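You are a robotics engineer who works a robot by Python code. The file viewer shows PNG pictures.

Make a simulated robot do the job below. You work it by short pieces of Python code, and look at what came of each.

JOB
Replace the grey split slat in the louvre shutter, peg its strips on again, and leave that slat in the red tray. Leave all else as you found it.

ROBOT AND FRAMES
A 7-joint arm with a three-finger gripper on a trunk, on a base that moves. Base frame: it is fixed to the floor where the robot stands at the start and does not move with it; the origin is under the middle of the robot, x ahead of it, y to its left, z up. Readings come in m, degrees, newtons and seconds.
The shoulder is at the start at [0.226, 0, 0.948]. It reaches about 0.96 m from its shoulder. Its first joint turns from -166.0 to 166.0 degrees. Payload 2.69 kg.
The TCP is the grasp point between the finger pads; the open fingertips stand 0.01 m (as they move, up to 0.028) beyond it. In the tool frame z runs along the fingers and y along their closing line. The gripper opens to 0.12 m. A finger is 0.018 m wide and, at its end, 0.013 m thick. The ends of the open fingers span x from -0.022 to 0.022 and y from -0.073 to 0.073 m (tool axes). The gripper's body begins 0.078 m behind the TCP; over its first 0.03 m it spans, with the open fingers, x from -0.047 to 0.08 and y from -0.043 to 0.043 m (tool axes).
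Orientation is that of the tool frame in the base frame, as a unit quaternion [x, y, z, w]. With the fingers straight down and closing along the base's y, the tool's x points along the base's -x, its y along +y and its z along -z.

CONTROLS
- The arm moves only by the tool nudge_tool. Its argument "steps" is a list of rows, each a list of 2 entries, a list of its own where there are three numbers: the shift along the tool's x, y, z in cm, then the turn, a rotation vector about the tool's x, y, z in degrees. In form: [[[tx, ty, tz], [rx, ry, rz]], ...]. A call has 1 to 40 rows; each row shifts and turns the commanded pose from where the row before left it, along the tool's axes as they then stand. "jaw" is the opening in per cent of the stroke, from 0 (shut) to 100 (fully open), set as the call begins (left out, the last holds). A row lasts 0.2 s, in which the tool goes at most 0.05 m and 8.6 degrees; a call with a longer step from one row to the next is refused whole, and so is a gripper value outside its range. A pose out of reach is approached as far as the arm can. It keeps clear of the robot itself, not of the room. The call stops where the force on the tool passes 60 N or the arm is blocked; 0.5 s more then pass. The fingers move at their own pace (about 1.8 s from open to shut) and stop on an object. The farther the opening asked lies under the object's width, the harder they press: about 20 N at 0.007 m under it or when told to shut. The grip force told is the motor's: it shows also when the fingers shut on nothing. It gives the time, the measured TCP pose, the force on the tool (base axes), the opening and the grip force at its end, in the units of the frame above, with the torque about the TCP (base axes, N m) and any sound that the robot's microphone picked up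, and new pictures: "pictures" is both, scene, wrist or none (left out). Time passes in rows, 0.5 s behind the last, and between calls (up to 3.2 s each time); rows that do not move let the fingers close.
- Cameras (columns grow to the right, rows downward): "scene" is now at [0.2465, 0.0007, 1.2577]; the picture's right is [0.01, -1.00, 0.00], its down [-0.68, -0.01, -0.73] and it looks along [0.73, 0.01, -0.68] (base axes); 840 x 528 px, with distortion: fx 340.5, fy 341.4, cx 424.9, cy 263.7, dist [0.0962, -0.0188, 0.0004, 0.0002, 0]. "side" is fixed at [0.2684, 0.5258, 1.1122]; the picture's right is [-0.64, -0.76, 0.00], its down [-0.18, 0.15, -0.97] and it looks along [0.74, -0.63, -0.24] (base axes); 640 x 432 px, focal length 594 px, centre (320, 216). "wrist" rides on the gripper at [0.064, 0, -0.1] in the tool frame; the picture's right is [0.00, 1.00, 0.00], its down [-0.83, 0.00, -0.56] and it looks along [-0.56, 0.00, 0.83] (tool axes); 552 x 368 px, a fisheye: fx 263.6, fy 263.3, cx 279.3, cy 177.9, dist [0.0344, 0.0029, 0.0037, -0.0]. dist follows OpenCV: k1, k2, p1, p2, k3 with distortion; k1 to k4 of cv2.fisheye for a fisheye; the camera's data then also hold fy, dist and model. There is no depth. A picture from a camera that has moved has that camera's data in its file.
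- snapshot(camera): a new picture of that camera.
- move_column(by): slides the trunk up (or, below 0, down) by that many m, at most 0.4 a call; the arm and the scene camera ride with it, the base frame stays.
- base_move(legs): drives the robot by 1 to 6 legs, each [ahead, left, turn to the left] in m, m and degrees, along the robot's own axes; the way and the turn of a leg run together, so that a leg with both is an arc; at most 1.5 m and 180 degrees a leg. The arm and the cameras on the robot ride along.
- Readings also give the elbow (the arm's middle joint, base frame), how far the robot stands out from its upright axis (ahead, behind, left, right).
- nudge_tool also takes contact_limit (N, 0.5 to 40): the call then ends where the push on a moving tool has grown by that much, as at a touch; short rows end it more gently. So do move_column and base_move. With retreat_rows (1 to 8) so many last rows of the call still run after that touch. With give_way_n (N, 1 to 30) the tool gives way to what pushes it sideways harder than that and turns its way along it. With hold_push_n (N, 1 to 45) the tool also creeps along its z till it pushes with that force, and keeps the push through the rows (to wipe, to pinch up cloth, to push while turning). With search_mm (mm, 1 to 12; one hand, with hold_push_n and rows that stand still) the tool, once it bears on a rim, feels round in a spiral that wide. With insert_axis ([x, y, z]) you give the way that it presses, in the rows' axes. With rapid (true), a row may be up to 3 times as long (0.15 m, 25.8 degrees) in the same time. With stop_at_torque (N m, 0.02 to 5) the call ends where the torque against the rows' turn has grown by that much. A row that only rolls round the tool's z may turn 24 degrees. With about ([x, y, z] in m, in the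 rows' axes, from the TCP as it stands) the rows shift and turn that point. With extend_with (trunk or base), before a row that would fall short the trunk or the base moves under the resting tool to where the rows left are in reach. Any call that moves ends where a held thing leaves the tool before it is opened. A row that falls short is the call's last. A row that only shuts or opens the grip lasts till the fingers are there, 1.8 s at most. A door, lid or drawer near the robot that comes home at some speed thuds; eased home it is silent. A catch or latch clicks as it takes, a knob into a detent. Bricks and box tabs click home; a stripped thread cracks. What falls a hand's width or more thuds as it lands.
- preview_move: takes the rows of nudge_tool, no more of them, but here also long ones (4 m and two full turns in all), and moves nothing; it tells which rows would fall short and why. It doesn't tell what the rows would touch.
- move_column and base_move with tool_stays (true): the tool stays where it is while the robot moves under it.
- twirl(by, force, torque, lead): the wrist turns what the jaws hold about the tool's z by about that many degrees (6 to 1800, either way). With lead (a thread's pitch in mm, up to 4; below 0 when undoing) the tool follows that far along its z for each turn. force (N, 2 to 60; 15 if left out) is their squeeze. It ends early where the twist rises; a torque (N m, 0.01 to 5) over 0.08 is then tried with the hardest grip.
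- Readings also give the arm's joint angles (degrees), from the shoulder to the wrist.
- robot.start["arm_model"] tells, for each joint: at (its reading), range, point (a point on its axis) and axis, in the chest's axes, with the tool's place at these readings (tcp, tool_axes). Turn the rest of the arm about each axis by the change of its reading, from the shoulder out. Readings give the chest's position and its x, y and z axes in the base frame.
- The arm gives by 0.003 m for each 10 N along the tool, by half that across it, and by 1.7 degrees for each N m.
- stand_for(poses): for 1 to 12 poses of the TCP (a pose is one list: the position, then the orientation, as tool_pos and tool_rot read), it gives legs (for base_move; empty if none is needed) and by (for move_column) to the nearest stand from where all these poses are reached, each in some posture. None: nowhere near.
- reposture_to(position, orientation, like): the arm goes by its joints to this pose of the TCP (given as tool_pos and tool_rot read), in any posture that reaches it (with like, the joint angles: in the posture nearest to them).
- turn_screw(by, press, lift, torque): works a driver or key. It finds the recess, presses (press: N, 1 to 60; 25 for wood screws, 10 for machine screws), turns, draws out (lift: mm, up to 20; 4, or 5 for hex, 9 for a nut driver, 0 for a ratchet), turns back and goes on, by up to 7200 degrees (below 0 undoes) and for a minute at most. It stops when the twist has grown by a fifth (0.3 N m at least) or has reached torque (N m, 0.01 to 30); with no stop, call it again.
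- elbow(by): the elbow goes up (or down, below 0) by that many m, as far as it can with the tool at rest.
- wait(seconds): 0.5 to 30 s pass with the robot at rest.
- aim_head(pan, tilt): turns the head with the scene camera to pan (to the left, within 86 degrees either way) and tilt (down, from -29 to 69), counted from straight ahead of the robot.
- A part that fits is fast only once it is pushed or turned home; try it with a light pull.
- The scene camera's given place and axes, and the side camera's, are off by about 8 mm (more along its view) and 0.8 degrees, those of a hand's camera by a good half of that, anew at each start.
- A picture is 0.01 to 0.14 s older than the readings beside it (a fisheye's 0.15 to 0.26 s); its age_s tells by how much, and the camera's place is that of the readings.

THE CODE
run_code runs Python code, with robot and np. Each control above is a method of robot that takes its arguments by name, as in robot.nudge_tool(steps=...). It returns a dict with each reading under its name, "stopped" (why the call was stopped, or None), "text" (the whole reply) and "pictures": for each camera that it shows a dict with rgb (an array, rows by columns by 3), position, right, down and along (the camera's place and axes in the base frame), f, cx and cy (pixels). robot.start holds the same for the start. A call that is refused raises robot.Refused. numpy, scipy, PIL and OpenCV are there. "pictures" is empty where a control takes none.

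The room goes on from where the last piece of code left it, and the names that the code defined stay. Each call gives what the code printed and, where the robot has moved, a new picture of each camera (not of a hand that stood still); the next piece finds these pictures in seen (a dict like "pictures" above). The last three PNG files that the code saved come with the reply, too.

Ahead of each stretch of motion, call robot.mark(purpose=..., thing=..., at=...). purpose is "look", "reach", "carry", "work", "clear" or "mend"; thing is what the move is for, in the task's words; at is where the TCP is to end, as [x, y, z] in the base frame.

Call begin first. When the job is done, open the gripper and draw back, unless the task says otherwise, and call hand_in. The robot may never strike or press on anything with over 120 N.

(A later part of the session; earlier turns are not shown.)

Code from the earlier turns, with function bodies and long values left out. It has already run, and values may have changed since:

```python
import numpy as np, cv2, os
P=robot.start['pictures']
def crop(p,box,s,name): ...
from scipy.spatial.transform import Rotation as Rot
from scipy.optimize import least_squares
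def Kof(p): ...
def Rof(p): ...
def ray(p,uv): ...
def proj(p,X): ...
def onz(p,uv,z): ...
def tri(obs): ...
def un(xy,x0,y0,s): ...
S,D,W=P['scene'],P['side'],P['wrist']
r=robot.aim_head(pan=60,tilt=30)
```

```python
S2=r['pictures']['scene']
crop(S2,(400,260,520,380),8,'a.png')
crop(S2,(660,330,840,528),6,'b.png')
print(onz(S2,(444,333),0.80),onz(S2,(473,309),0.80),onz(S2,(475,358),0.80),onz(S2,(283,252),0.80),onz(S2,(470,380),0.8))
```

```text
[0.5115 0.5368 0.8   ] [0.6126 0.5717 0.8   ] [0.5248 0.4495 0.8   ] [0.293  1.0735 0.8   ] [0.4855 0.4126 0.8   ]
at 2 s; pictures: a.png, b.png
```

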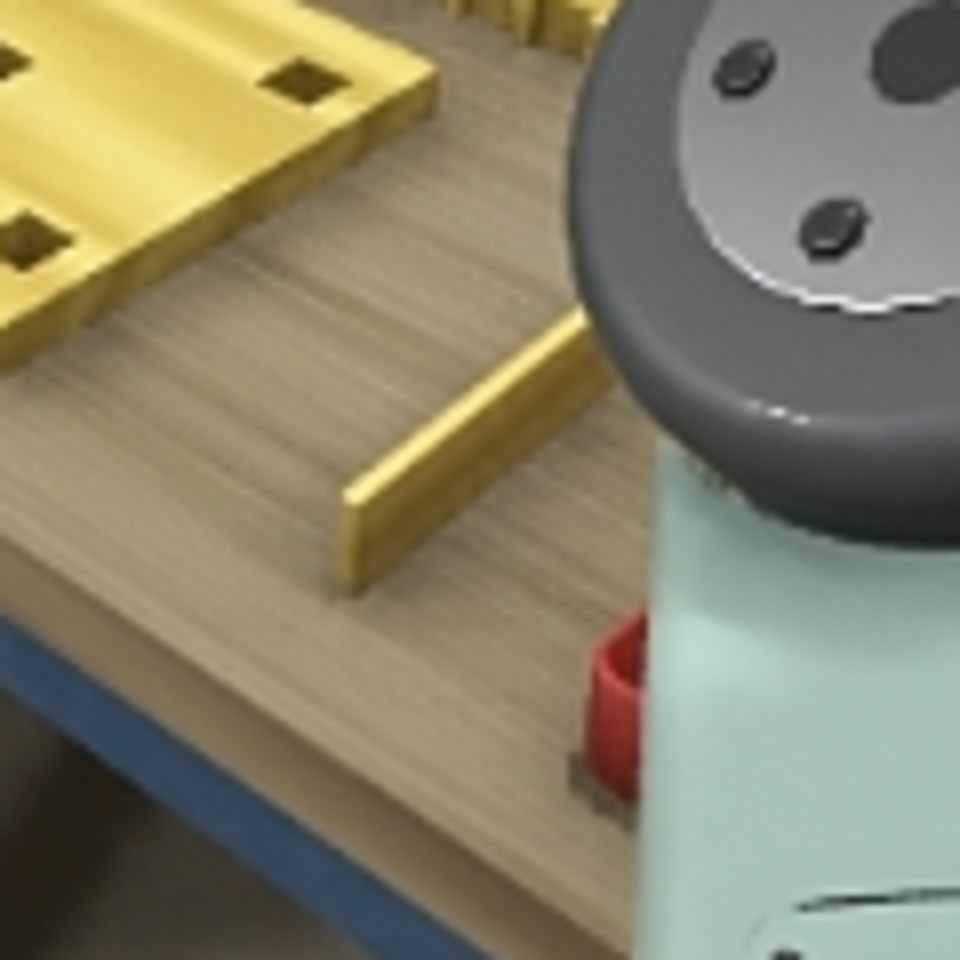

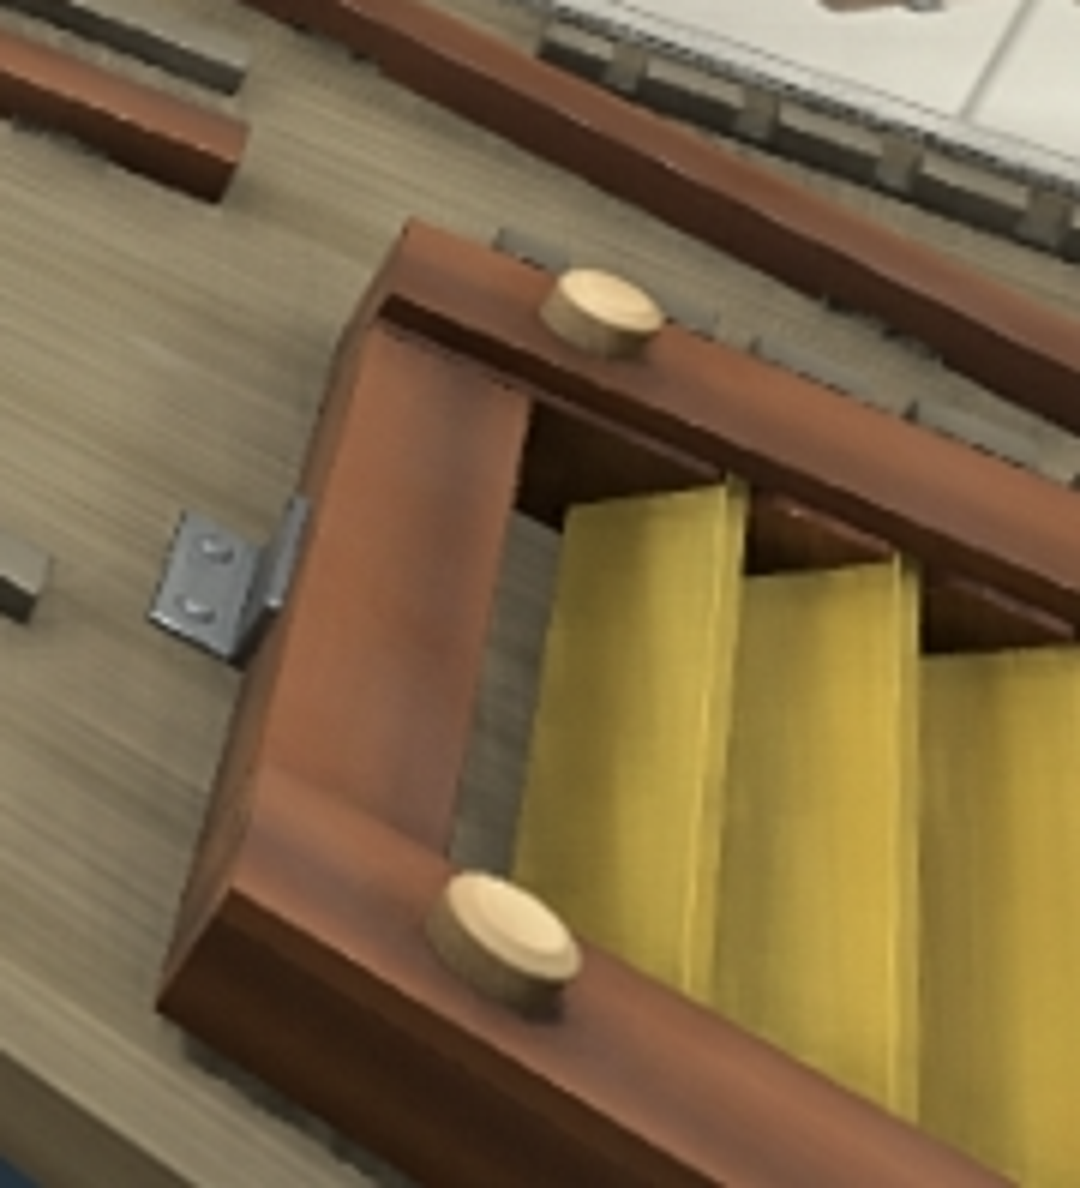

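```python
ang=np.radians(16.9); N=np.array([np.cos(ang),np.sin(ang),0]); L=np.array([-np.sin(ang),np.cos(ang),0]); Z=np.array([0,0,1.])
def w(n,l,z): return n*N+l*L+z*Z
def nl(X): X=np.array(X); return np.stack([X@N,X@L,X@Z],-1)
def Rdown(yaw=0,tilt=0):
    # yaw 0: closing along L, camera toward the robot ; tilt>0: fingers point toward +L
    R0=np.array([-N,L,-Z]).T
    return Rot.from_rotvec(N*np.radians(tilt)).as_matrix()@Rot.from_rotvec(Z*np.radians(yaw)).as_matrix()@R0
last=r
def pose(rr=None):
    rr=rr or last
    return np.array(rr['tool_pos']),Rot.from_quat(rr['tool_rot']).as_matrix()
def rel(p0,R0,p1,R1):
    return [list(map(float,R0.T@(p1-p0)*100)),list(map(float,np.degrees(Rot.from_matrix(R0.T@R1).as_rotvec())))]
AM=robot.start['arm_model']
def fk(q):
    R=np.eye(3);t=np.zeros(3);pts=[]
    for i in range(7):
        a=np.array(AM['axis'][i]);a/=np.linalg.norm(a);p=np.array(AM['point'][i])
        pts.append(R@p+t)
        Ri=Rot.from_rotvec(a*np.radians(q[i]-AM['at'][i])).as_matrix()
        t=R@(p-Ri@p)+t;R=R@Ri
    return R@np.array(AM['tcp'])+t,R@np.array(AM['tool_axes']).T,np.array(pts)
keys=dict(NL=(w(.639,-.072,.875),Rdown()),NR=(w(.639,-.414,.875),Rdown()),FR=(w(.844,-.414,.875),Rdown()),blk=(w(.79,-.60,.86),Rdown()),blkup=(w(.79,-.60,.93),Rdown()),FL=(w(.844,-.072,.875),Rdown()),
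 sN=(w(.639,-.243,.86),Rdown(90)),sF=(w(.844,-.243,.86),Rdown(90)),sN2=(w(.639,-.243,.86),Rdown(-90)),sF2=(w(.844,-.243,.86),Rdown(-90)),rest=(w(.80,.1,.84),Rdown()),slat=(w(.742,-.25,.85),Rdown(0,40)),tray=(w(.76,.24,.85),Rdown()),spare=(w(.735,.364,.84),Rdown()),spareup=(w(.735,.364,.93),Rdown()))
print(robot.stand_for(poses=[list(p)+list(Rot.from_matrix(R).as_quat()) for p,R in list(keys.values())[:6]+list(keys.values())[9:]])['text'])
lo=np.array(AM['range'])[:,0];hi=np.array(AM['range'])[:,1]
def ik(p,R,chest,head,q0):
    Rb=Rot.from_rotvec(Z*np.radians(head)).as_matrix()
    pl=Rb.T@(p-chest);Rl=Rb.T@R
    def f(q):
        a,b,_=fk(q); return np.r_[(a-pl)*1000,Rot.from_matrix(b.T@Rl).as_rotvec()*300,(q-(lo+hi)/2)/(hi-lo)*0.5]
    s=least_squares(f,np.clip(q0,lo+1,hi-1),bounds=(lo,hi)); return s.x,np.linalg.norm(s.fun[:6])
for head in (0,17):
    sh=w(.35,-.14,1.03); chest=sh-0.1*np.array([np.cos(np.radians(head)),np.sin(np.radians(head)),0])
    print(head,chest)
    for k,(p,R) in keys.items():
        q,e=ik(p,R,chest,head,np.array(AM['at'])); print(k,q.round(0),round(e,2),fk(q)[2][3].round(2))
```

```text
legs: [[0.225, -0.15, 0.0], [0.0, 0.0, 30.0]]
by: 0.0
0 [ 0.2756 -0.0322  1.03  ]
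NL [-98.  83.  71. 141.  80. 108. 119.] 0.0 [ 0.09  0.36 -0.03]
NR [-34.  90.  77. 123.  83. 101.  74.] 0.0 [0.42 0.17 0.01]
FR [-31.  92.  80.  87.  89. 100. 107.] 0.0 [0.43 0.16 0.02]
blk [ -4.  92.  82.  67.  91.  98. 100.] 0.0 [ 0.46 -0.01  0.02]
blkup [ -2.  97.  78.  63.  89. 104. 101.] 0.0 [ 0.46 -0.02  0.05]
FL [-75.  90.  78. 103.  88. 102. 136.] 0.0 [0.22 0.34 0.01]
sN [-67.  89.  77. 140.  80.  99.  -1.] 0.0 [0.27 0.32 0.  ]
sF [-56.  90.  81. 102.  88.  99.  27.] 0.0 [0.33 0.28 0.01]
sN2 [-60.  75.  70. 141.  85. 115. 172.] 16.33 [ 0.3   0.29 -0.08]
sF2 [-55. 106.  93. 120.  90.  82. 172.] 127.28 [0.33 0.26 0.1 ]
rest [-95.  89.  82. 101.  90.  98. 157.] 0.0 [ 0.1   0.36 -0.  ]
slat [-37. 105. 101. 110.  81. 115.  93.] 0.0 [0.4  0.18 0.09]
tray [-105.   91.   83.   93.   90.   97.  172.] 21.71 [0.04 0.36 0.01]
spare [-109.   98.   93.   89.   90.   85.  172.] 91.13 [0.02 0.35 0.05]
spareup [-108.   97.   79.   86.   90.   99.  172.] 98.55 [0.02 0.35 0.05]
17 [ 0.28   -0.0614  1.03  ]
NL [-81.  84.  72. 141.  79. 106. 120.] 0.0 [ 0.19  0.35 -0.03]
NR [-17.  91.  77. 123.  82. 100.  74.] 0.0 [0.45 0.07 0.01]
FR [-14.  92.  80.  87.  88. 100. 107.] 0.0 [0.46 0.05 0.02]
blk [ 13.  92.  82.  67.  91.  98. 100.] 0.0 [ 0.44 -0.12  0.02]
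blkup [ 15.  97.  79.  63.  89. 103. 101.] 0.0 [ 0.44 -0.12  0.05]
FL [-59.  90.  78. 103.  87. 101. 136.] 0.0 [0.32 0.29 0.01]
sN [-50.  90.  77. 140.  80.  98.  -1.] 0.0 [0.36 0.25 0.01]
sF [-39.  91.  81. 102.  87.  99.  27.] 0.0 [0.4  0.2  0.01]
sN2 [-43.  75.  70. 141.  85. 115. 172.] 16.33 [ 0.38  0.21 -0.08]
sF2 [-38. 106.  93. 120.  90.  82. 172.] 127.28 [0.39 0.19 0.1 ]
rest [-78.  89.  82. 101.  90.  98. 157.] 0.0 [ 0.21  0.35 -0.  ]
slat [-20. 105. 101. 110.  81. 115.  93.] 0.0 [0.44 0.09 0.09]
tray [-88.  91.  83.  93.  90.  97. 172.] 21.71 [0.15 0.36 0.01]
spare [-92.  98.  93.  89.  90.  85. 172.] 91.13 [0.12 0.36 0.05]
spareup [-91.  97.  79.  86.  90.  99. 172.] 98.55 [0.13 0.36 0.05]
at 2 s; pictures: scene, wrist, side
```

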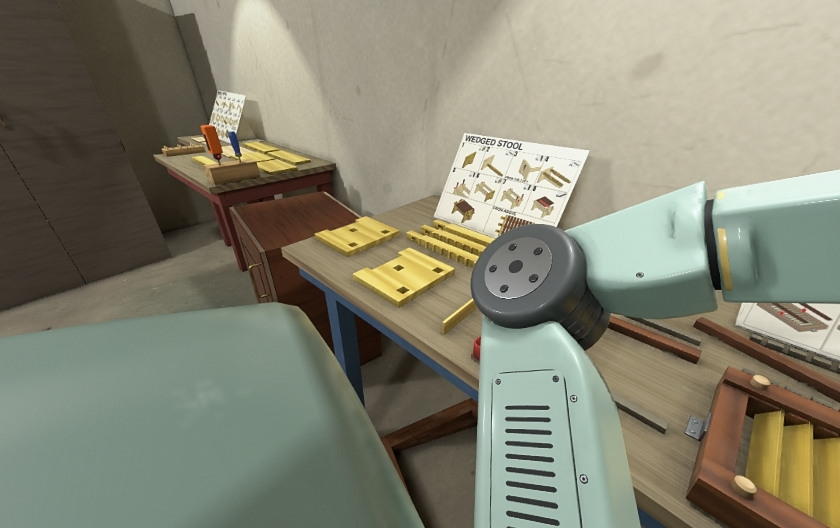

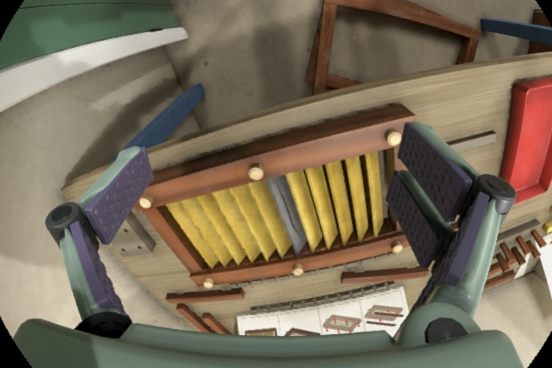

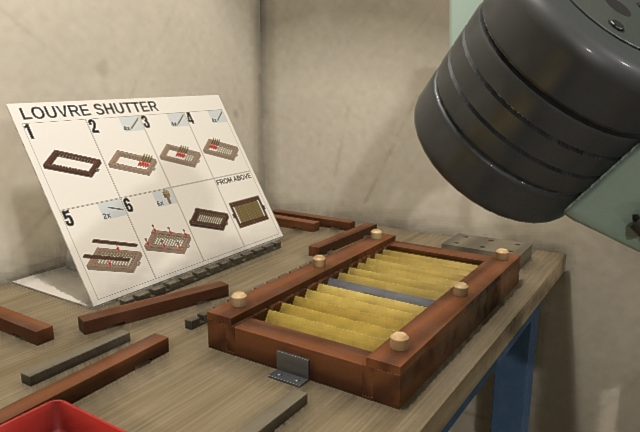

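```python
def onplane(p,uv,nrm,d0):
    d=ray(p,uv); o=np.array(p['position']); return o+d*(d0-o@nrm)/(d@nrm)
top=tri([(S,un((237,283),300,150,4)),(S2,un((728,482),660,330,6)),(D,un((355,438),180,200,4))]);print(nl(top[0]),top[1])
n0=nl(top[0])[0]
for p,uv in [(S,un((237,283),300,150,4)),(S,un((207,337),300,150,4)),(S2,un((728,482),660,330,6)),(S2,un((748,492),660,330,6)),(S2,un((567,508),660,330,6)),(S2,un((893,558),660,330,6)),(S2,un((745,577),660,330,6)),(S,un((493,243),300,150,4)),(S,un((462,285),300,150,4)),(S,un((773,199),300,150,4))]:
    print(nl(onplane(p,uv,N,n0)))
crop(S,(345,190,445,280),12,'a.png')
crop(W,(250,160,400,280),9,'b.png')
crop(D,(200,270,360,370),9,'c.png')
```

```text
[ 0.8313 -0.1062  0.8332] [array([1.5057, 2.0506]), array([-2.2911, -1.632 ]), array([-1.1828, -2.9597])]
[ 0.8313 -0.1038  0.8389]
[ 0.8313 -0.0838  0.808 ]
[ 0.8313 -0.1088  0.8322]
[ 0.8313 -0.1122  0.8319]
[ 0.8313 -0.0903  0.8044]
[ 0.8313 -0.1355  0.8313]
[ 0.8313 -0.1199  0.8082]
[ 0.8313 -0.2421  0.8373]
[ 0.8313 -0.2242  0.8133]
[ 0.8313 -0.407   0.8346]
at 2 s; pictures: a.png, b.png, c.png
```

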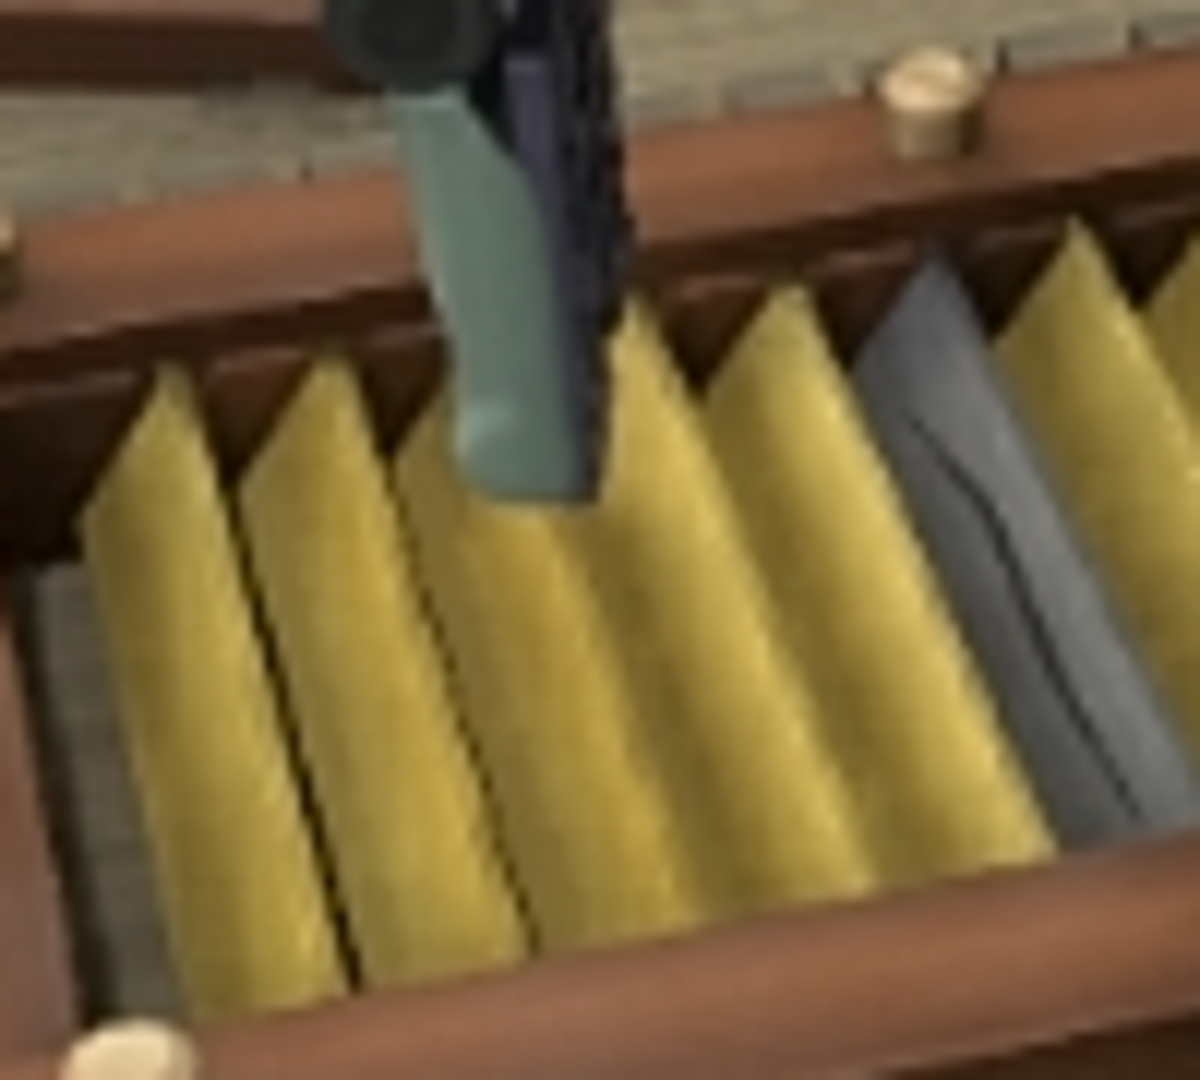

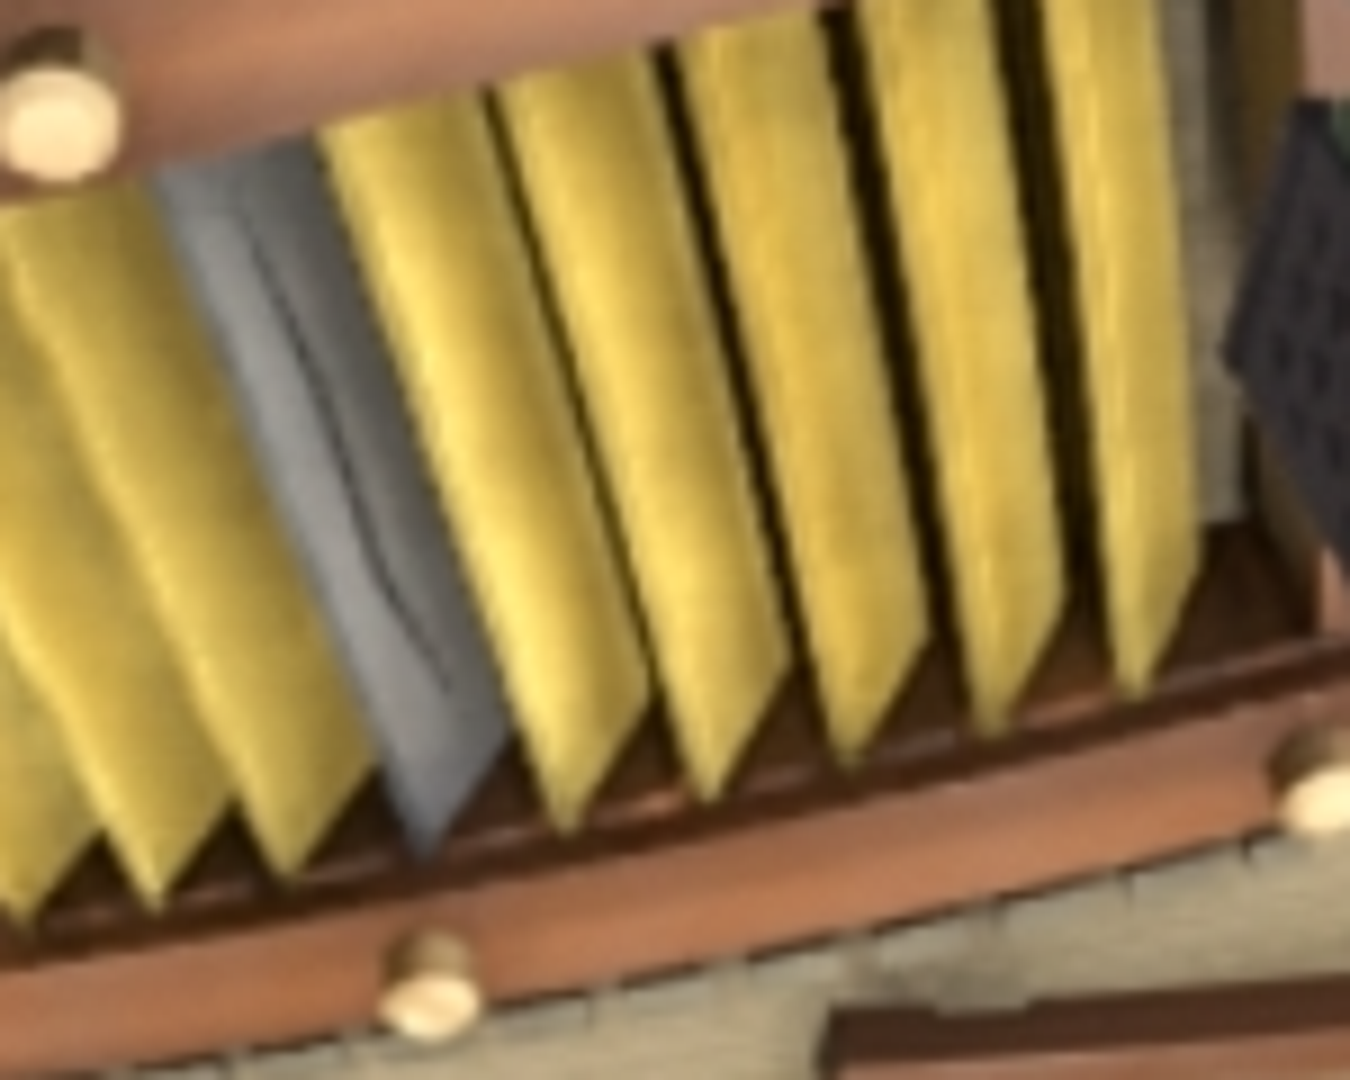

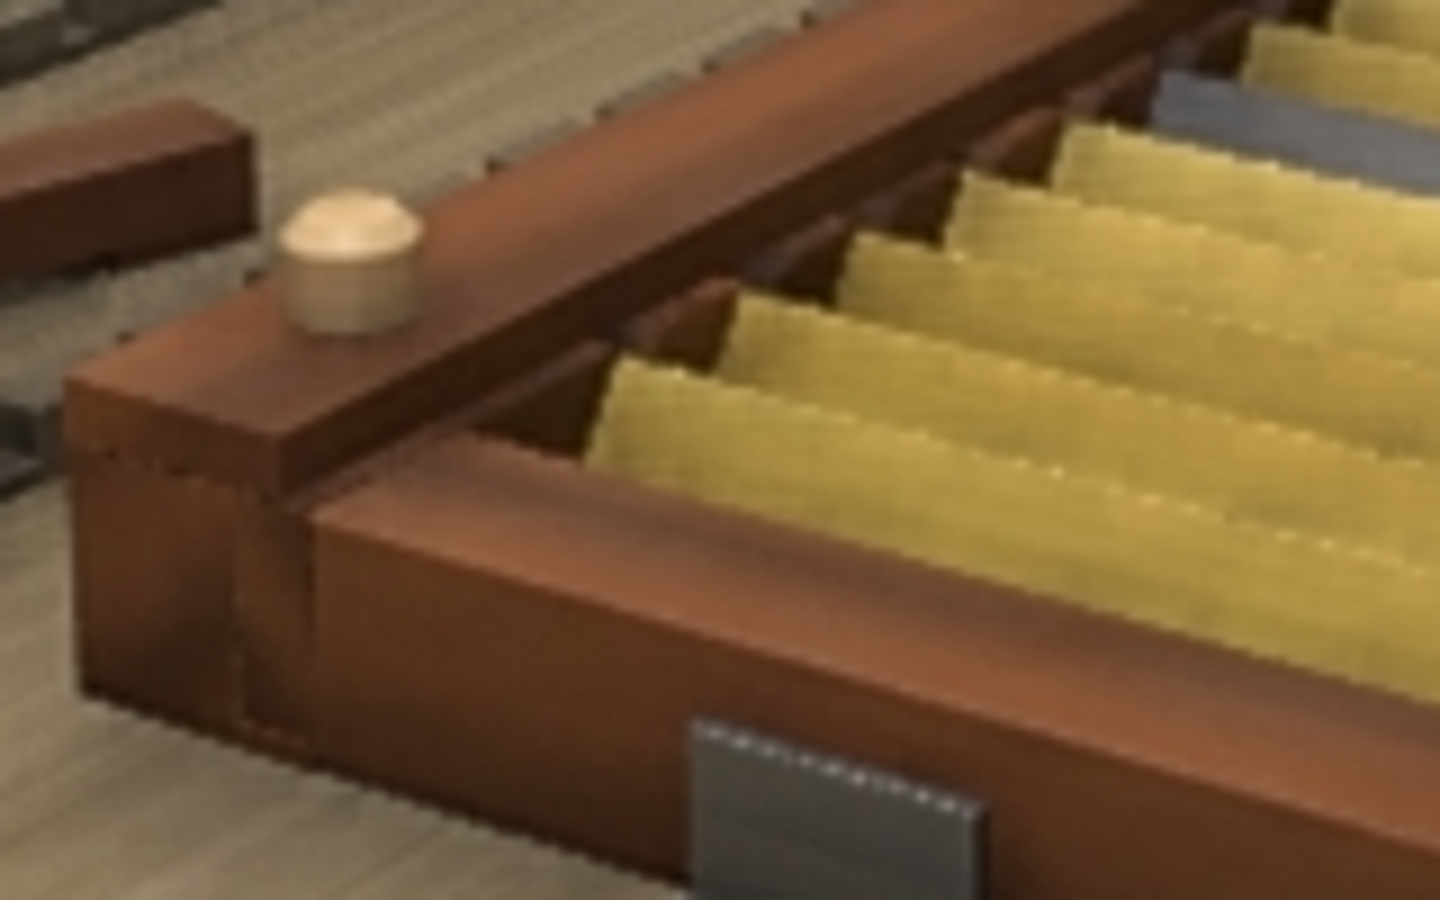

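```python
for uv in [(187,36),(183,28),(170,2),(166,46),(198,125)]: print(nl(onz(W,uv,0)))
for uv in [(565,512),(557,497),(572,526),(580,460)]: print(nl(onz(S,uv,0)))
route=[('NL',w(.639,-.072,.875),Rdown()),('blk',w(.79,-.60,.86),Rdown()),('blkup',w(.79,-.60,.92),Rdown()),('sN',w(.639,-.243,.86),Rdown(90)),('rest',w(.8,.1,.84),Rdown(179)),('slatup',w(.742,-.29,.91),Rdown(180,35)),('slat',w(.742,-.25,.845),Rdown(180,35)),('tray',w(.76,.24,.85),Rdown(180)),('spare',w(.735,.364,.85),Rdown(180)),('spareup',w(.735,.364,.92),Rdown(180)),('slatup',w(.742,-.29,.91),Rdown(180,35))]
for bx,by,h in [(0.135,-0.04,0),(0.135,-0.07,10)]:
    Rb=Rot.from_rotvec(Z*np.radians(h)).as_matrix(); p0,R0=pose(); rows=[]
    for k,p,R in route:
        p=Rb.T@(p-[bx,by,0.08]);R=Rb.T@R
        rows.append(rel(p0,R0,p,R));p0,R0=p,R
    try: print(robot.preview_move(steps=rows)['text'])
    except robot.Refused as e: print(e)
    ch=np.array([bx,by,1.028])+Rb@[0.125,0,0]; print(nl(ch+Rb@[.1,0,0]))
    for k,p,R in route:
        q,e=ik(p,R,ch,h,np.array([-50,90,80,110,85,100,0 if k not in('NL','blk','blkup') else 100])); print(k,q.round(0),round(e,2),fk(q)[2][3].round(2))
```

```text
[ 0.4147 -0.5442  0.    ]
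[ 0.376  -0.5477  0.    ]
[ 0.2495 -0.5596  0.    ]
[ 0.4169 -0.6492  0.    ]
[ 0.8088 -0.6604  0.    ]
[ 0.3829 -0.5458  0.    ]
[ 0.4201 -0.544   0.    ]
[ 0.3503 -0.546   0.    ]
[ 0.4871 -0.6727  0.    ]
every row is in reach
[ 0.3328 -0.1429  1.028 ]
NL [-96.  84.  72. 138.  80. 107. 121.] 0.0 [ 0.09  0.36 -0.03]
blk [ -3.  92.  82.  63.  92.  98. 103.] 0.0 [ 0.46 -0.01  0.02]
blkup [ -2.  96.  79.  60.  90. 103. 104.] 0.0 [ 0.46 -0.02  0.05]
sN [-67.  89.  77. 137.  81.  99.   2.] 0.0 [0.27 0.32 0.  ]
rest [-93.  89.  82.  97.  90.  98. -20.] 0.0 [ 0.12  0.36 -0.  ]
slatup [-34. 111.  96. 103.  75. 115. -82.] 0.0 [0.4  0.16 0.12]
slat [-40. 101.  97. 109.  85. 115. -84.] 0.0 [0.39 0.2  0.07]
tray [-101.   89.   80.   86.   92.   99.   -1.] 0.0 [ 0.07  0.36 -0.  ]
spare [-100.   90.   80.   63.   95.   99.   20.] 0.0 [0.07 0.36 0.  ]
spareup [-98.  95.  76.  60.  93. 105.  21.] 0.0 [0.08 0.36 0.04]
slatup [-34. 111.  96. 103.  75. 115. -82.] 0.0 [0.4  0.16 0.12]
every row is in reach
[ 0.3322 -0.1333  1.028 ]
NL [-85.  84.  72. 138.  80. 106. 119.] 0.0 [ 0.17  0.35 -0.02]
blk [  8.  92.  82.  61.  92.  98. 104.] 0.0 [ 0.45 -0.09  0.02]
blkup [ 10.  97.  79.  57.  90. 103. 105.] 0.0 [ 0.45 -0.1   0.05]
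sN [-55.  90.  77. 136.  81.  99.   1.] 0.0 [0.33 0.27 0.01]
rest [-82.  89.  82.  98.  90.  98. -22.] 0.0 [ 0.18  0.35 -0.  ]
slatup [-23. 111.  96. 102.  75. 115. -83.] 0.0 [0.43 0.1  0.12]
slat [-29. 101.  97. 108.  85. 115. -84.] 0.0 [0.43 0.14 0.07]
tray [-91.  89.  81.  87.  91.  99.  -3.] 0.0 [0.13 0.36 0.  ]
spare [-90.  90.  80.  66.  94.  99.  18.] 0.0 [0.13 0.36 0.  ]
spareup [-89.  95.  76.  62.  92. 105.  19.] 0.0 [0.14 0.36 0.04]
slatup [-23. 111.  96. 102.  75. 115. -83.] 0.0 [0.43 0.1  0.12]
at 2 s; pictures: scene, wrist, side
```

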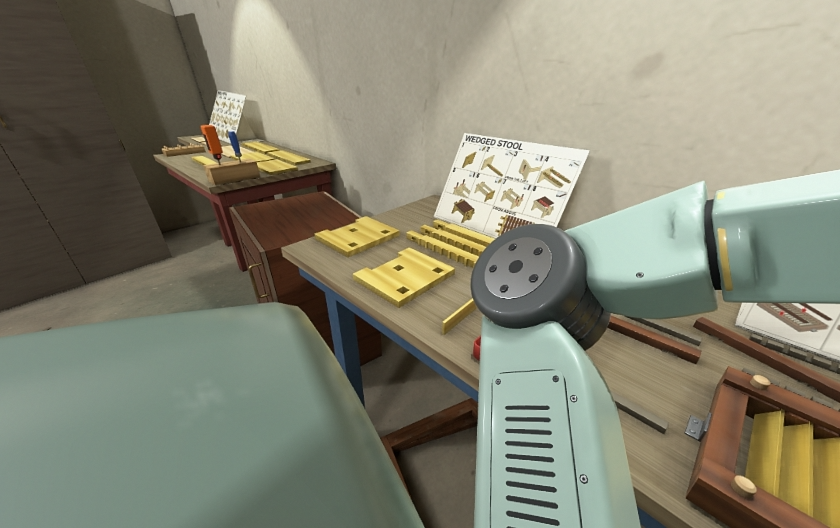

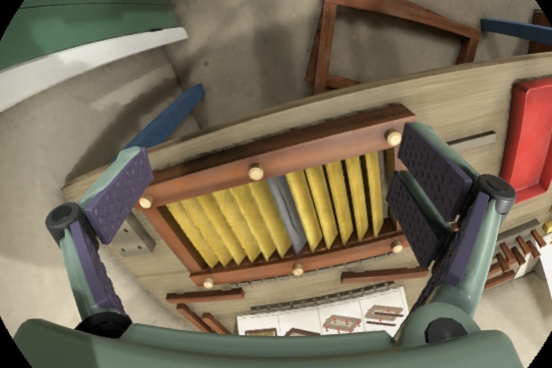

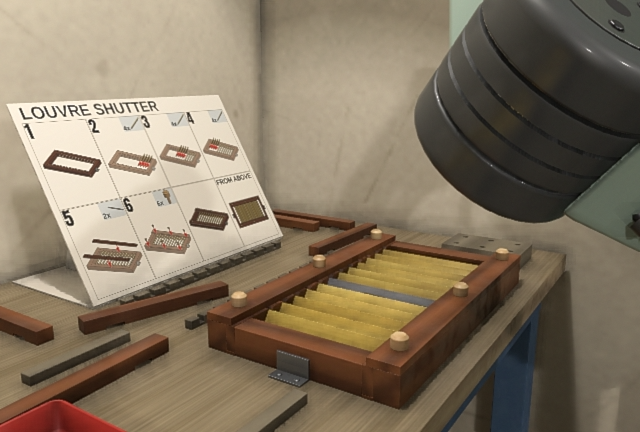

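```python
LOG=[]
def keep(rr,tag=''):
    global last
    last=rr; LOG.append((tag,rr)); return rr
def show(rr=None):
    rr=rr or last; p,R=pose(rr)
    print('t',rr['t'],'stopped',rr['stopped'],'nlz',nl(p),'F(nlz)',nl(rr['force']).round(1),'T',nl(rr['torque']).round(2),'grip',rr['grip_width'],rr['grasp_force'],'q',rr['joint angles'],'chest z',rr['chest position'][2])
    extra=[l for l in rr['text'].split('\n') if not l.startswith(('t:','tool_','force:','torque:','grip_w','grasp_f','joint a','elbow','trunk t','robot x','stands','chest','head p'))]
    if extra: print('   ',extra)
keep(robot.start,'start')
robot.mark(purpose='reach',thing='pegs of the louvre shutter',at=[0.708,-0.059,1.026])
keep(robot.aim_head(pan=-5,tilt=55),'head')
keep(robot.base_move(legs=[[0.135,-0.04,0]]),'base');print(last['text'])
keep(robot.move_column(by=0.075,tool_stays=True),'col');print(last['text'])
```

```text
t: 5.0
tool_pos: [0.7072, -0.0575, 1.0261]
tool_rot: [0.001, 1.0, 0.0, 0.0]
force: [-0.3, -0.2, -0.2]
torque: [0.01, -0.02, 0.0]
grip_width: 0.1198
grasp_force: 0.1
joint angles: [-58.7, 111.0, 52.7, 110.6, 54.3, 113.8, 113.3]
elbow: [0.5554, 0.2256, 1.0945]
trunk travel left (down, up): [-0.525, 0.088]
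robot x, y, heading: [0.1345, -0.0373, 0.1]
stands out: [0.621, 0.306, 0.334, 0.306]
chest position: [0.2596, -0.0398, 0.9479]
chest axes: [[1.0, 0.0, -0.0002], [0.0, 1.0, 0.0001], [0.0002, -0.0001, 1.0]]
head pan, tilt: [-5.0, 55.1]
t: 6.8
tool_pos: [0.7074, -0.0575, 1.0258]
tool_rot: [0.001, 1.0, 0.0, 0.0]
force: [0.1, -0.6, 0.2]
torque: [0.03, 0.03, 0.03]
grip_width: 0.1198
grasp_force: 0.1
joint angles: [-60.5, 104.7, 58.4, 119.8, 60.2, 108.3, 111.6]
elbow: [0.5563, 0.2443, 1.132]
trunk travel left (down, up): [-0.6, 0.013]
robot x, y, heading: [0.1358, -0.0386, 0.1]
stands out: [0.62, 0.306, 0.35, 0.306]
chest position: [0.2603, -0.0398, 1.0207]
chest axes: [[1.0, 0.0, 0.0001], [0.0, 1.0, 0.0], [-0.0001, 0.0, 1.0]]
head pan, tilt: [-5.0, 55.1]
at 7 s; pictures: scene, wrist, side
```

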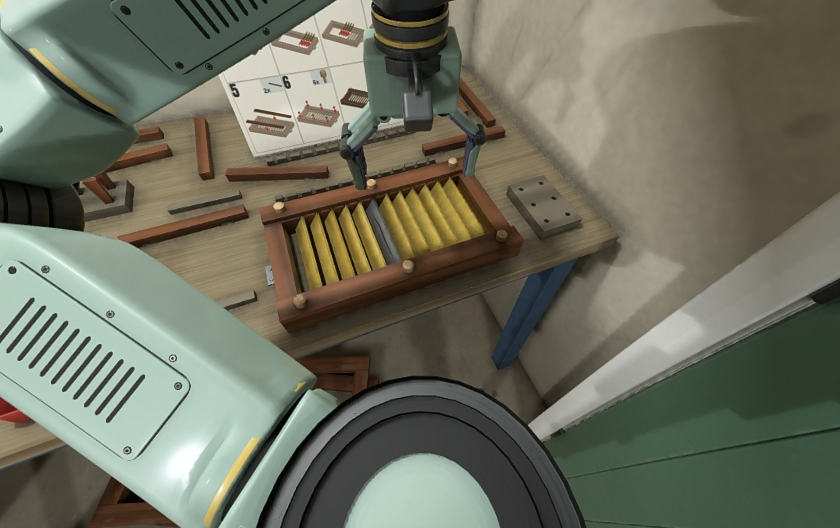

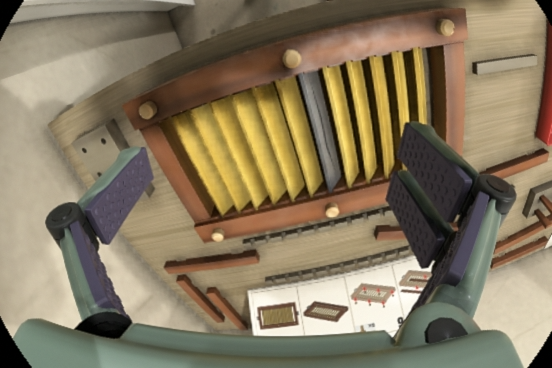

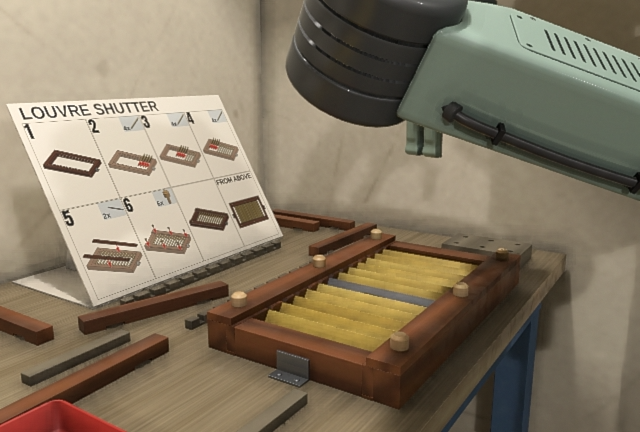

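```python
def snap(cam,n=4):
    ps=[robot.snapshot(camera=cam) for _ in range(n)]
    ps=[q['pictures'][cam] if 'pictures' in q else q for q in ps]
    p=dict(ps[-1]); p['avg']=np.mean([q['rgb'].astype(np.float32) for q in ps],0); p['rgb']=p['avg'].round().astype(np.uint8)
    p['sd']=float(np.std([q['rgb'].astype(np.float32) for q in ps],0).mean()); p['tool']=pose()
    return p
t=robot.snapshot(camera='wrist');print(t.keys(),t.get('text'))
S3=snap('scene',6);W3=snap('wrist',6);D3=snap('side',6)
print(S3['sd'],W3['sd'],D3['sd'])
W['tool']=pose(robot.start)
for q in (W,W3):
    p,R=q['tool']; print(R.T@(q['position']-p), (R.T@Rof(q)).round(4).tolist())
crop(S3,(250,140,600,340),5,'a.png')
crop(W3,(40,0,552,290),3,'b.png')
```

```text
dict_keys(['stopped', 'text', 'taken', 'pictures']) taken
0.6627808213233948 4.909852027893066 0.663657546043396
[ 0.0615  0.0018 -0.0987] [[0.0055, -0.8314, -0.5557], [1.0, 0.0045, 0.0032], [-0.0002, -0.5557, 0.8314]]
[ 0.0619  0.0001 -0.0984] [[0.0064, -0.8308, -0.5565], [1.0, 0.0049, 0.0042], [-0.0008, -0.5565, 0.8309]]
at 7 s; pictures: a.png, b.png
```

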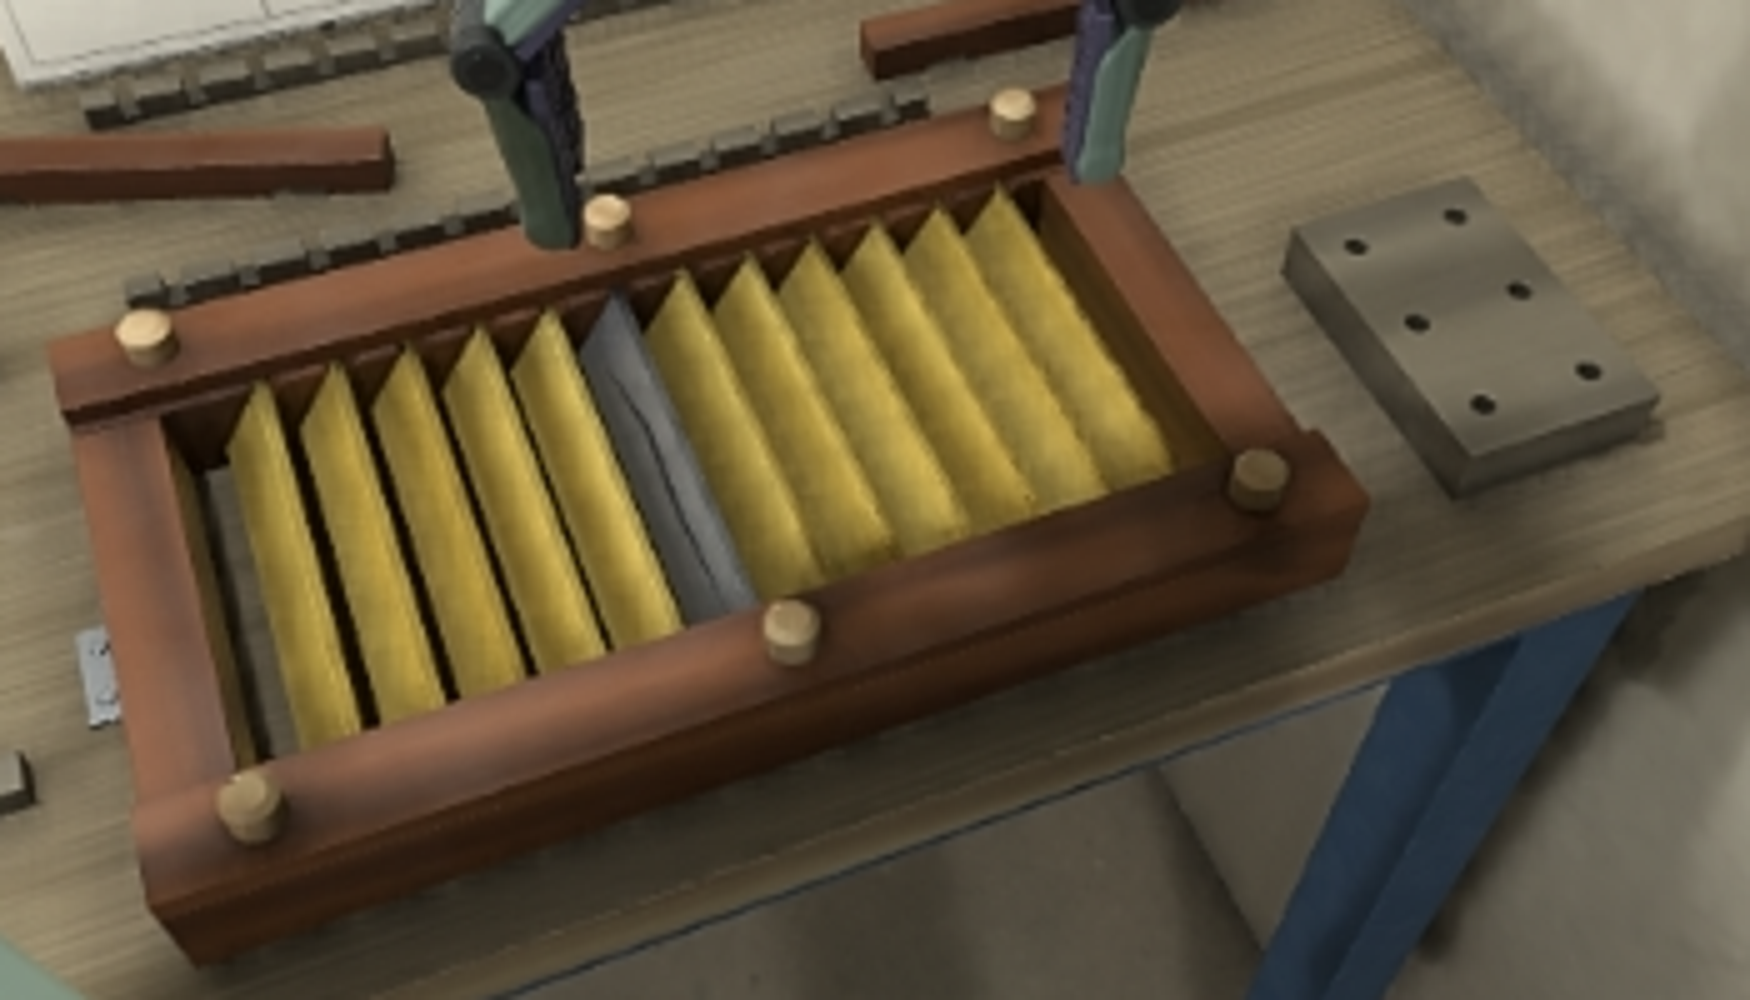

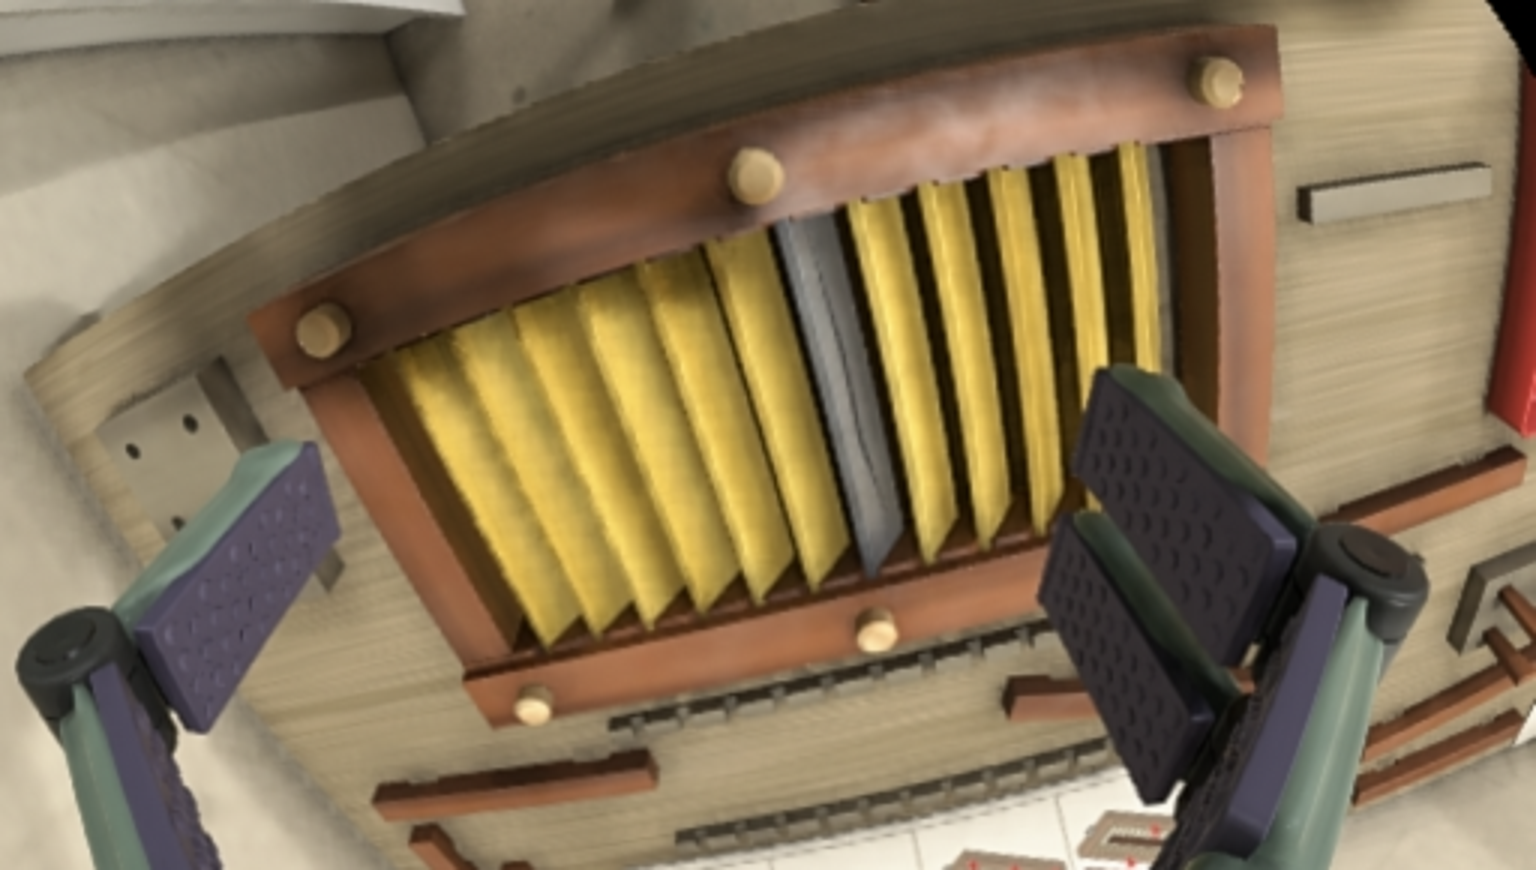

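```python
OBS=[]
def add(p,kind,box,d,sig=0.6):
    for k,v in d.items(): OBS.append((p,kind,k,un(v,*box) if box else np.array(v,float),sig))
add(S,'scene',(300,150,4),dict(pFL=(166,238),pFM=(490,187),pFR=(785,141),pNL=(223,517),pNM=(621,437),pNR=(977,367),hFL=(1041,249),hFR=(1118,236),hML=(1093,298),hMR=(1172,283),hNL=(1147,353),hNR=(1229,336),bFL=(993,238),bFR=(1130,212),bNR=(1288,356),bNL=(1142,386),sNLo=(143,587),sFLo=(99,247),sNRo=(1063,398),gNL=(163,655),gB=(1127,422)))
add(S3,'scene',(250,140,5),dict(pFL=(146,329),pFM=(607,211),pFR=(1013,104),pNL=(249,796),pNM=(791,621),pNR=(1260,468),bFL=(1293,230),bFR=(1466,176),bNR=(1659,399),bNL=(1470,456),hFL=(1355,246),hFR=(1455,216),hML=(1417,322),hMR=(1519,290),hNL=(1483,404),hNR=(1588,371),sFLo=(49,345),sFLi=(62,410),sNLo=(149,906),sNRo=(1369,495),sNRi=(1317,429),gNL=(197,968),gB=(1452,497)))
add(S2,'scene',(660,330,6),dict(pFL=(608,297),pNL=(513,915),sFLo=(410,217),sFLi=(388,295),sNLo=(234,888),gNL=(158,1006)),0.8)
add(D,'side',(180,200,4),dict(pFL=(237,376),pFM=(558,227),pFR=(786,122),pNL=(878,540),pNM=(1123,337),pNR=(1290,201),hFL=(1105,171),hFR=(1141,147),hML=(1210,187),hMR=(1244,161),hNR=(1351,178),sFLo=(108,450),sFLi=(204,474),sNLo=(884,668),sNLi=(746,629),sNRo=(1362,222),sFRi=(862,143),gNL=(878,835),gFL=(114,586)))
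add(W,'wrist',(0,0,3),dict(pFL=(1192,744),pFM=(894,812),pFR=(624,853),pNL=(1183,415),pNM=(768,521),pNR=(435,607),hML=(377,692),hFL=(419,742),hFR=(370,750),sNLo=(1250,350),gNL=(1203,312),sFRi=(569,829),sFRo=(592,859)))
add(W3,'wrist',(40,0,3),dict(pNL=(1222,83),pNM=(756,177),pNR=(321,333),pFM=(877,635),pFR=(533,708),hNL=(191,424),hNR=(133,451),sNLo=(1277,25),sNLi=(1283,118),sNRo=(248,318),sNRi=(286,390),sFRi=(464,682),sFRo=(494,729)))
PAR=dict(cx=.781,cy=-.017,yaw=ang,zt=.80,a=.171,b=.1025,hp=.058,hs=.046,sl=.205,so=.125,si=.09,bx=.86,by=-.34,byaw=ang,hb=.025,ha=.05,hl=.025,ba=.07,bl=.045)
def model(m):
    n=np.array([np.cos(m['yaw']),np.sin(m['yaw']),0]);l=np.array([-n[1],n[0],0]);c=np.array([m['cx'],m['cy'],m['zt']]);o={}
    for A,sa in (('N',-1),('F',1)):
        for B,sb in (('L',1),('M',0),('R',-1)):
            o['p'+A+B]=c+n*sa*m['b']+l*sb*m['a']+Z*m['hp']
            o['k'+A+B]=c+n*sa*m['b']+l*sb*m['a']+Z*m['hs']
            if sb:
                o['s'+A+B+'o']=c+n*sa*m['so']+l*sb*m['sl']+Z*m['hs'];o['s'+A+B+'i']=c+n*sa*m['si']+l*sb*m['sl']+Z*m['hs'];o['g'+A+B]=c+n*sa*m['so']+l*sb*m['sl']
    n=np.array([np.cos(m['byaw']),np.sin(m['byaw']),0]);l=np.array([-n[1],n[0],0]);c=np.array([m['bx'],m['by'],m['zt']+m['hb']])
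    for A,sa in (('N',-1),('M',0),('F',1)):
        for B,sb in (('L',1),('R',-1)):
            o['h'+A+B]=c+n*sa*m['ha']+l*sb*m['hl'];o['b'+A+B]=c+n*sa*m['ba']+l*sb*m['bl']
    o['gB']=o['bNL']-Z*m['hb']
    return o
CE={k:np.zeros(6) for k in ('scene','side','wrist')}
def fix(p,kind,e=None):
    e=CE[kind] if e is None else e
    R=Rof(p);q=dict(p);q['position']=np.array(p['position'])+R@e[:3];R2=R@Rot.from_rotvec(e[3:]).as_matrix()
    q['right'],q['down'],q['along']=R2.T;return q
EXTRA=[]
def BA(verbose=True,psig=0.0004):
    ks=list(PAR);pics=[]
    for o in OBS:
        if not any(o[0] is q for q,_ in pics): pics.append((o[0],o[1]))
    grp=[[o for o in OBS if o[0] is q] for q,_ in pics]
    x0=np.r_[[PAR[k] for k in ks],CE['scene'],CE['side'],CE['wrist'],np.zeros(6*len(pics))];nk=len(ks)
    def f(x,det=False):
        m=dict(zip(ks,x));M=model(m);ce=dict(scene=x[nk:nk+6],side=x[nk+6:nk+12],wrist=x[nk+12:nk+18]);res=[];dd=[]
        for i,((p,kind),g) in enumerate(zip(pics,grp)):
            pe=x[nk+18+6*i:nk+24+6*i]
            q=fix(p,kind,ce[kind]+pe);e=proj(q,[M[o[2]] for o in g]).reshape(-1,2)-[o[3] for o in g]
            res.append((e/np.array([o[4] for o in g])[:,None]).ravel());res.append(pe/([psig]*3+[.0006]*3));dd.append((kind,[o[2] for o in g],e,pe))
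        for k,s in (('scene',1),('side',1),('wrist',.55)): res.append(ce[k]/(np.array([.004,.004,.007,.008,.008,.008])*s))
        for fn in EXTRA: res.append(np.atleast_1d(fn(m,M,ce)))
        return dd if det else np.concatenate(res)
    s=least_squares(f,x0,x_scale=0.001,loss='soft_l1',f_scale=2)
    cov=np.linalg.inv(s.jac.T@s.jac);sd=np.sqrt(np.diag(cov))
    PAR.update(dict(zip(ks,s.x)));CE.update(scene=s.x[nk:nk+6],side=s.x[nk+6:nk+12],wrist=s.x[nk+12:nk+18])
    if verbose:
        print({k:(round(float(v),4),round(float(e),4)) for k,v,e in zip(ks,s.x,sd)},np.degrees([PAR['yaw'],PAR['byaw']]));print(CE,sd[nk+12:nk+18])
        for kind,nm,e,pe in f(s.x,True): print(kind,len(nm),'rms',np.sqrt((e**2).mean()).round(2),[(a,b.round(1).tolist()) for a,b in zip(nm,e) if np.abs(b).max()>1.0],(pe*1000).round(1))
BA()
M=model(PAR)
for k in M:
    if k[0] in 'ph': print(k,nl(M[k]))
```

```text
{'cx': (0.7821, 0.0021), 'cy': (-0.0148, 0.0019), 'yaw': (0.2974, 0.0024), 'zt': (0.8044, 0.0024), 'a': (0.1697, 0.0006), 'b': (0.1017, 0.0005), 'hp': (0.0552, 0.0005), 'hs': (0.0427, 0.0005), 'sl': (0.2045, 0.0007), 'so': (0.1193, 0.0006), 'si': (0.0843, 0.0005), 'bx': (0.8331, 0.0025), 'by': (-0.3143, 0.0025), 'byaw': (0.2929, 0.0061), 'hb': (0.0238, 0.0008), 'ha': (0.0454, 0.0004), 'hl': (0.0225, 0.0003), 'ba': (0.0648, 0.0006), 'bl': (0.0396, 0.0005)} [17.042  16.7841]
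{'scene': array([-0.0017,  0.0002,  0.0074, -0.0017, -0.0017, -0.0057]), 'side': array([-0.0006,  0.0028,  0.0117,  0.0053, -0.001 ,  0.0008]), 'wrist': array([-0.0001,  0.0009,  0.0008, -0.0032,  0.0009,  0.0003])} [0.0016 0.0017 0.0019 0.0024 0.0025 0.0021]
scene 21 rms 0.35 [('bFR', [-1.2, 0.0])] [ 0.  -0.1  0.1  0.  -0.1 -0.1]
scene 23 rms 0.29 [] [ 0.   0.1 -0.1 -0.1  0.1 -0. ]
scene 6 rms 0.45 [] [-0.1 -0.   0.   0.1 -0.   0.1]
side 19 rms 0.38 [] [-0.  0.  0.  0. -0.  0.]
wrist 13 rms 0.54 [('sNLo', [-1.0, -1.6])] [ 0.1  0.1 -0.1 -0.1  0.2 -0.2]
wrist 13 rms 0.43 [] [-0.1 -0.1  0.1  0.1 -0.2  0.2]
pNL [ 0.6419 -0.072   0.8595]
pNM [ 0.6424 -0.2418  0.8595]
pNR [ 0.6428 -0.4115  0.8595]
pFL [ 0.8453 -0.0715  0.8595]
pFM [ 0.8457 -0.2413  0.8595]
pFR [ 0.8461 -0.411   0.8595]
hNL [ 0.6604 -0.5203  0.8282]
hNR [ 0.6603 -0.5653  0.8282]
hML [ 0.7058 -0.5204  0.8282]
hMR [ 0.7057 -0.5654  0.8282]
hFL [ 0.7512 -0.5205  0.8282]
hFR [ 0.7511 -0.5655  0.8282]
at 7 s; pictures: none, as the robot has not moved
```

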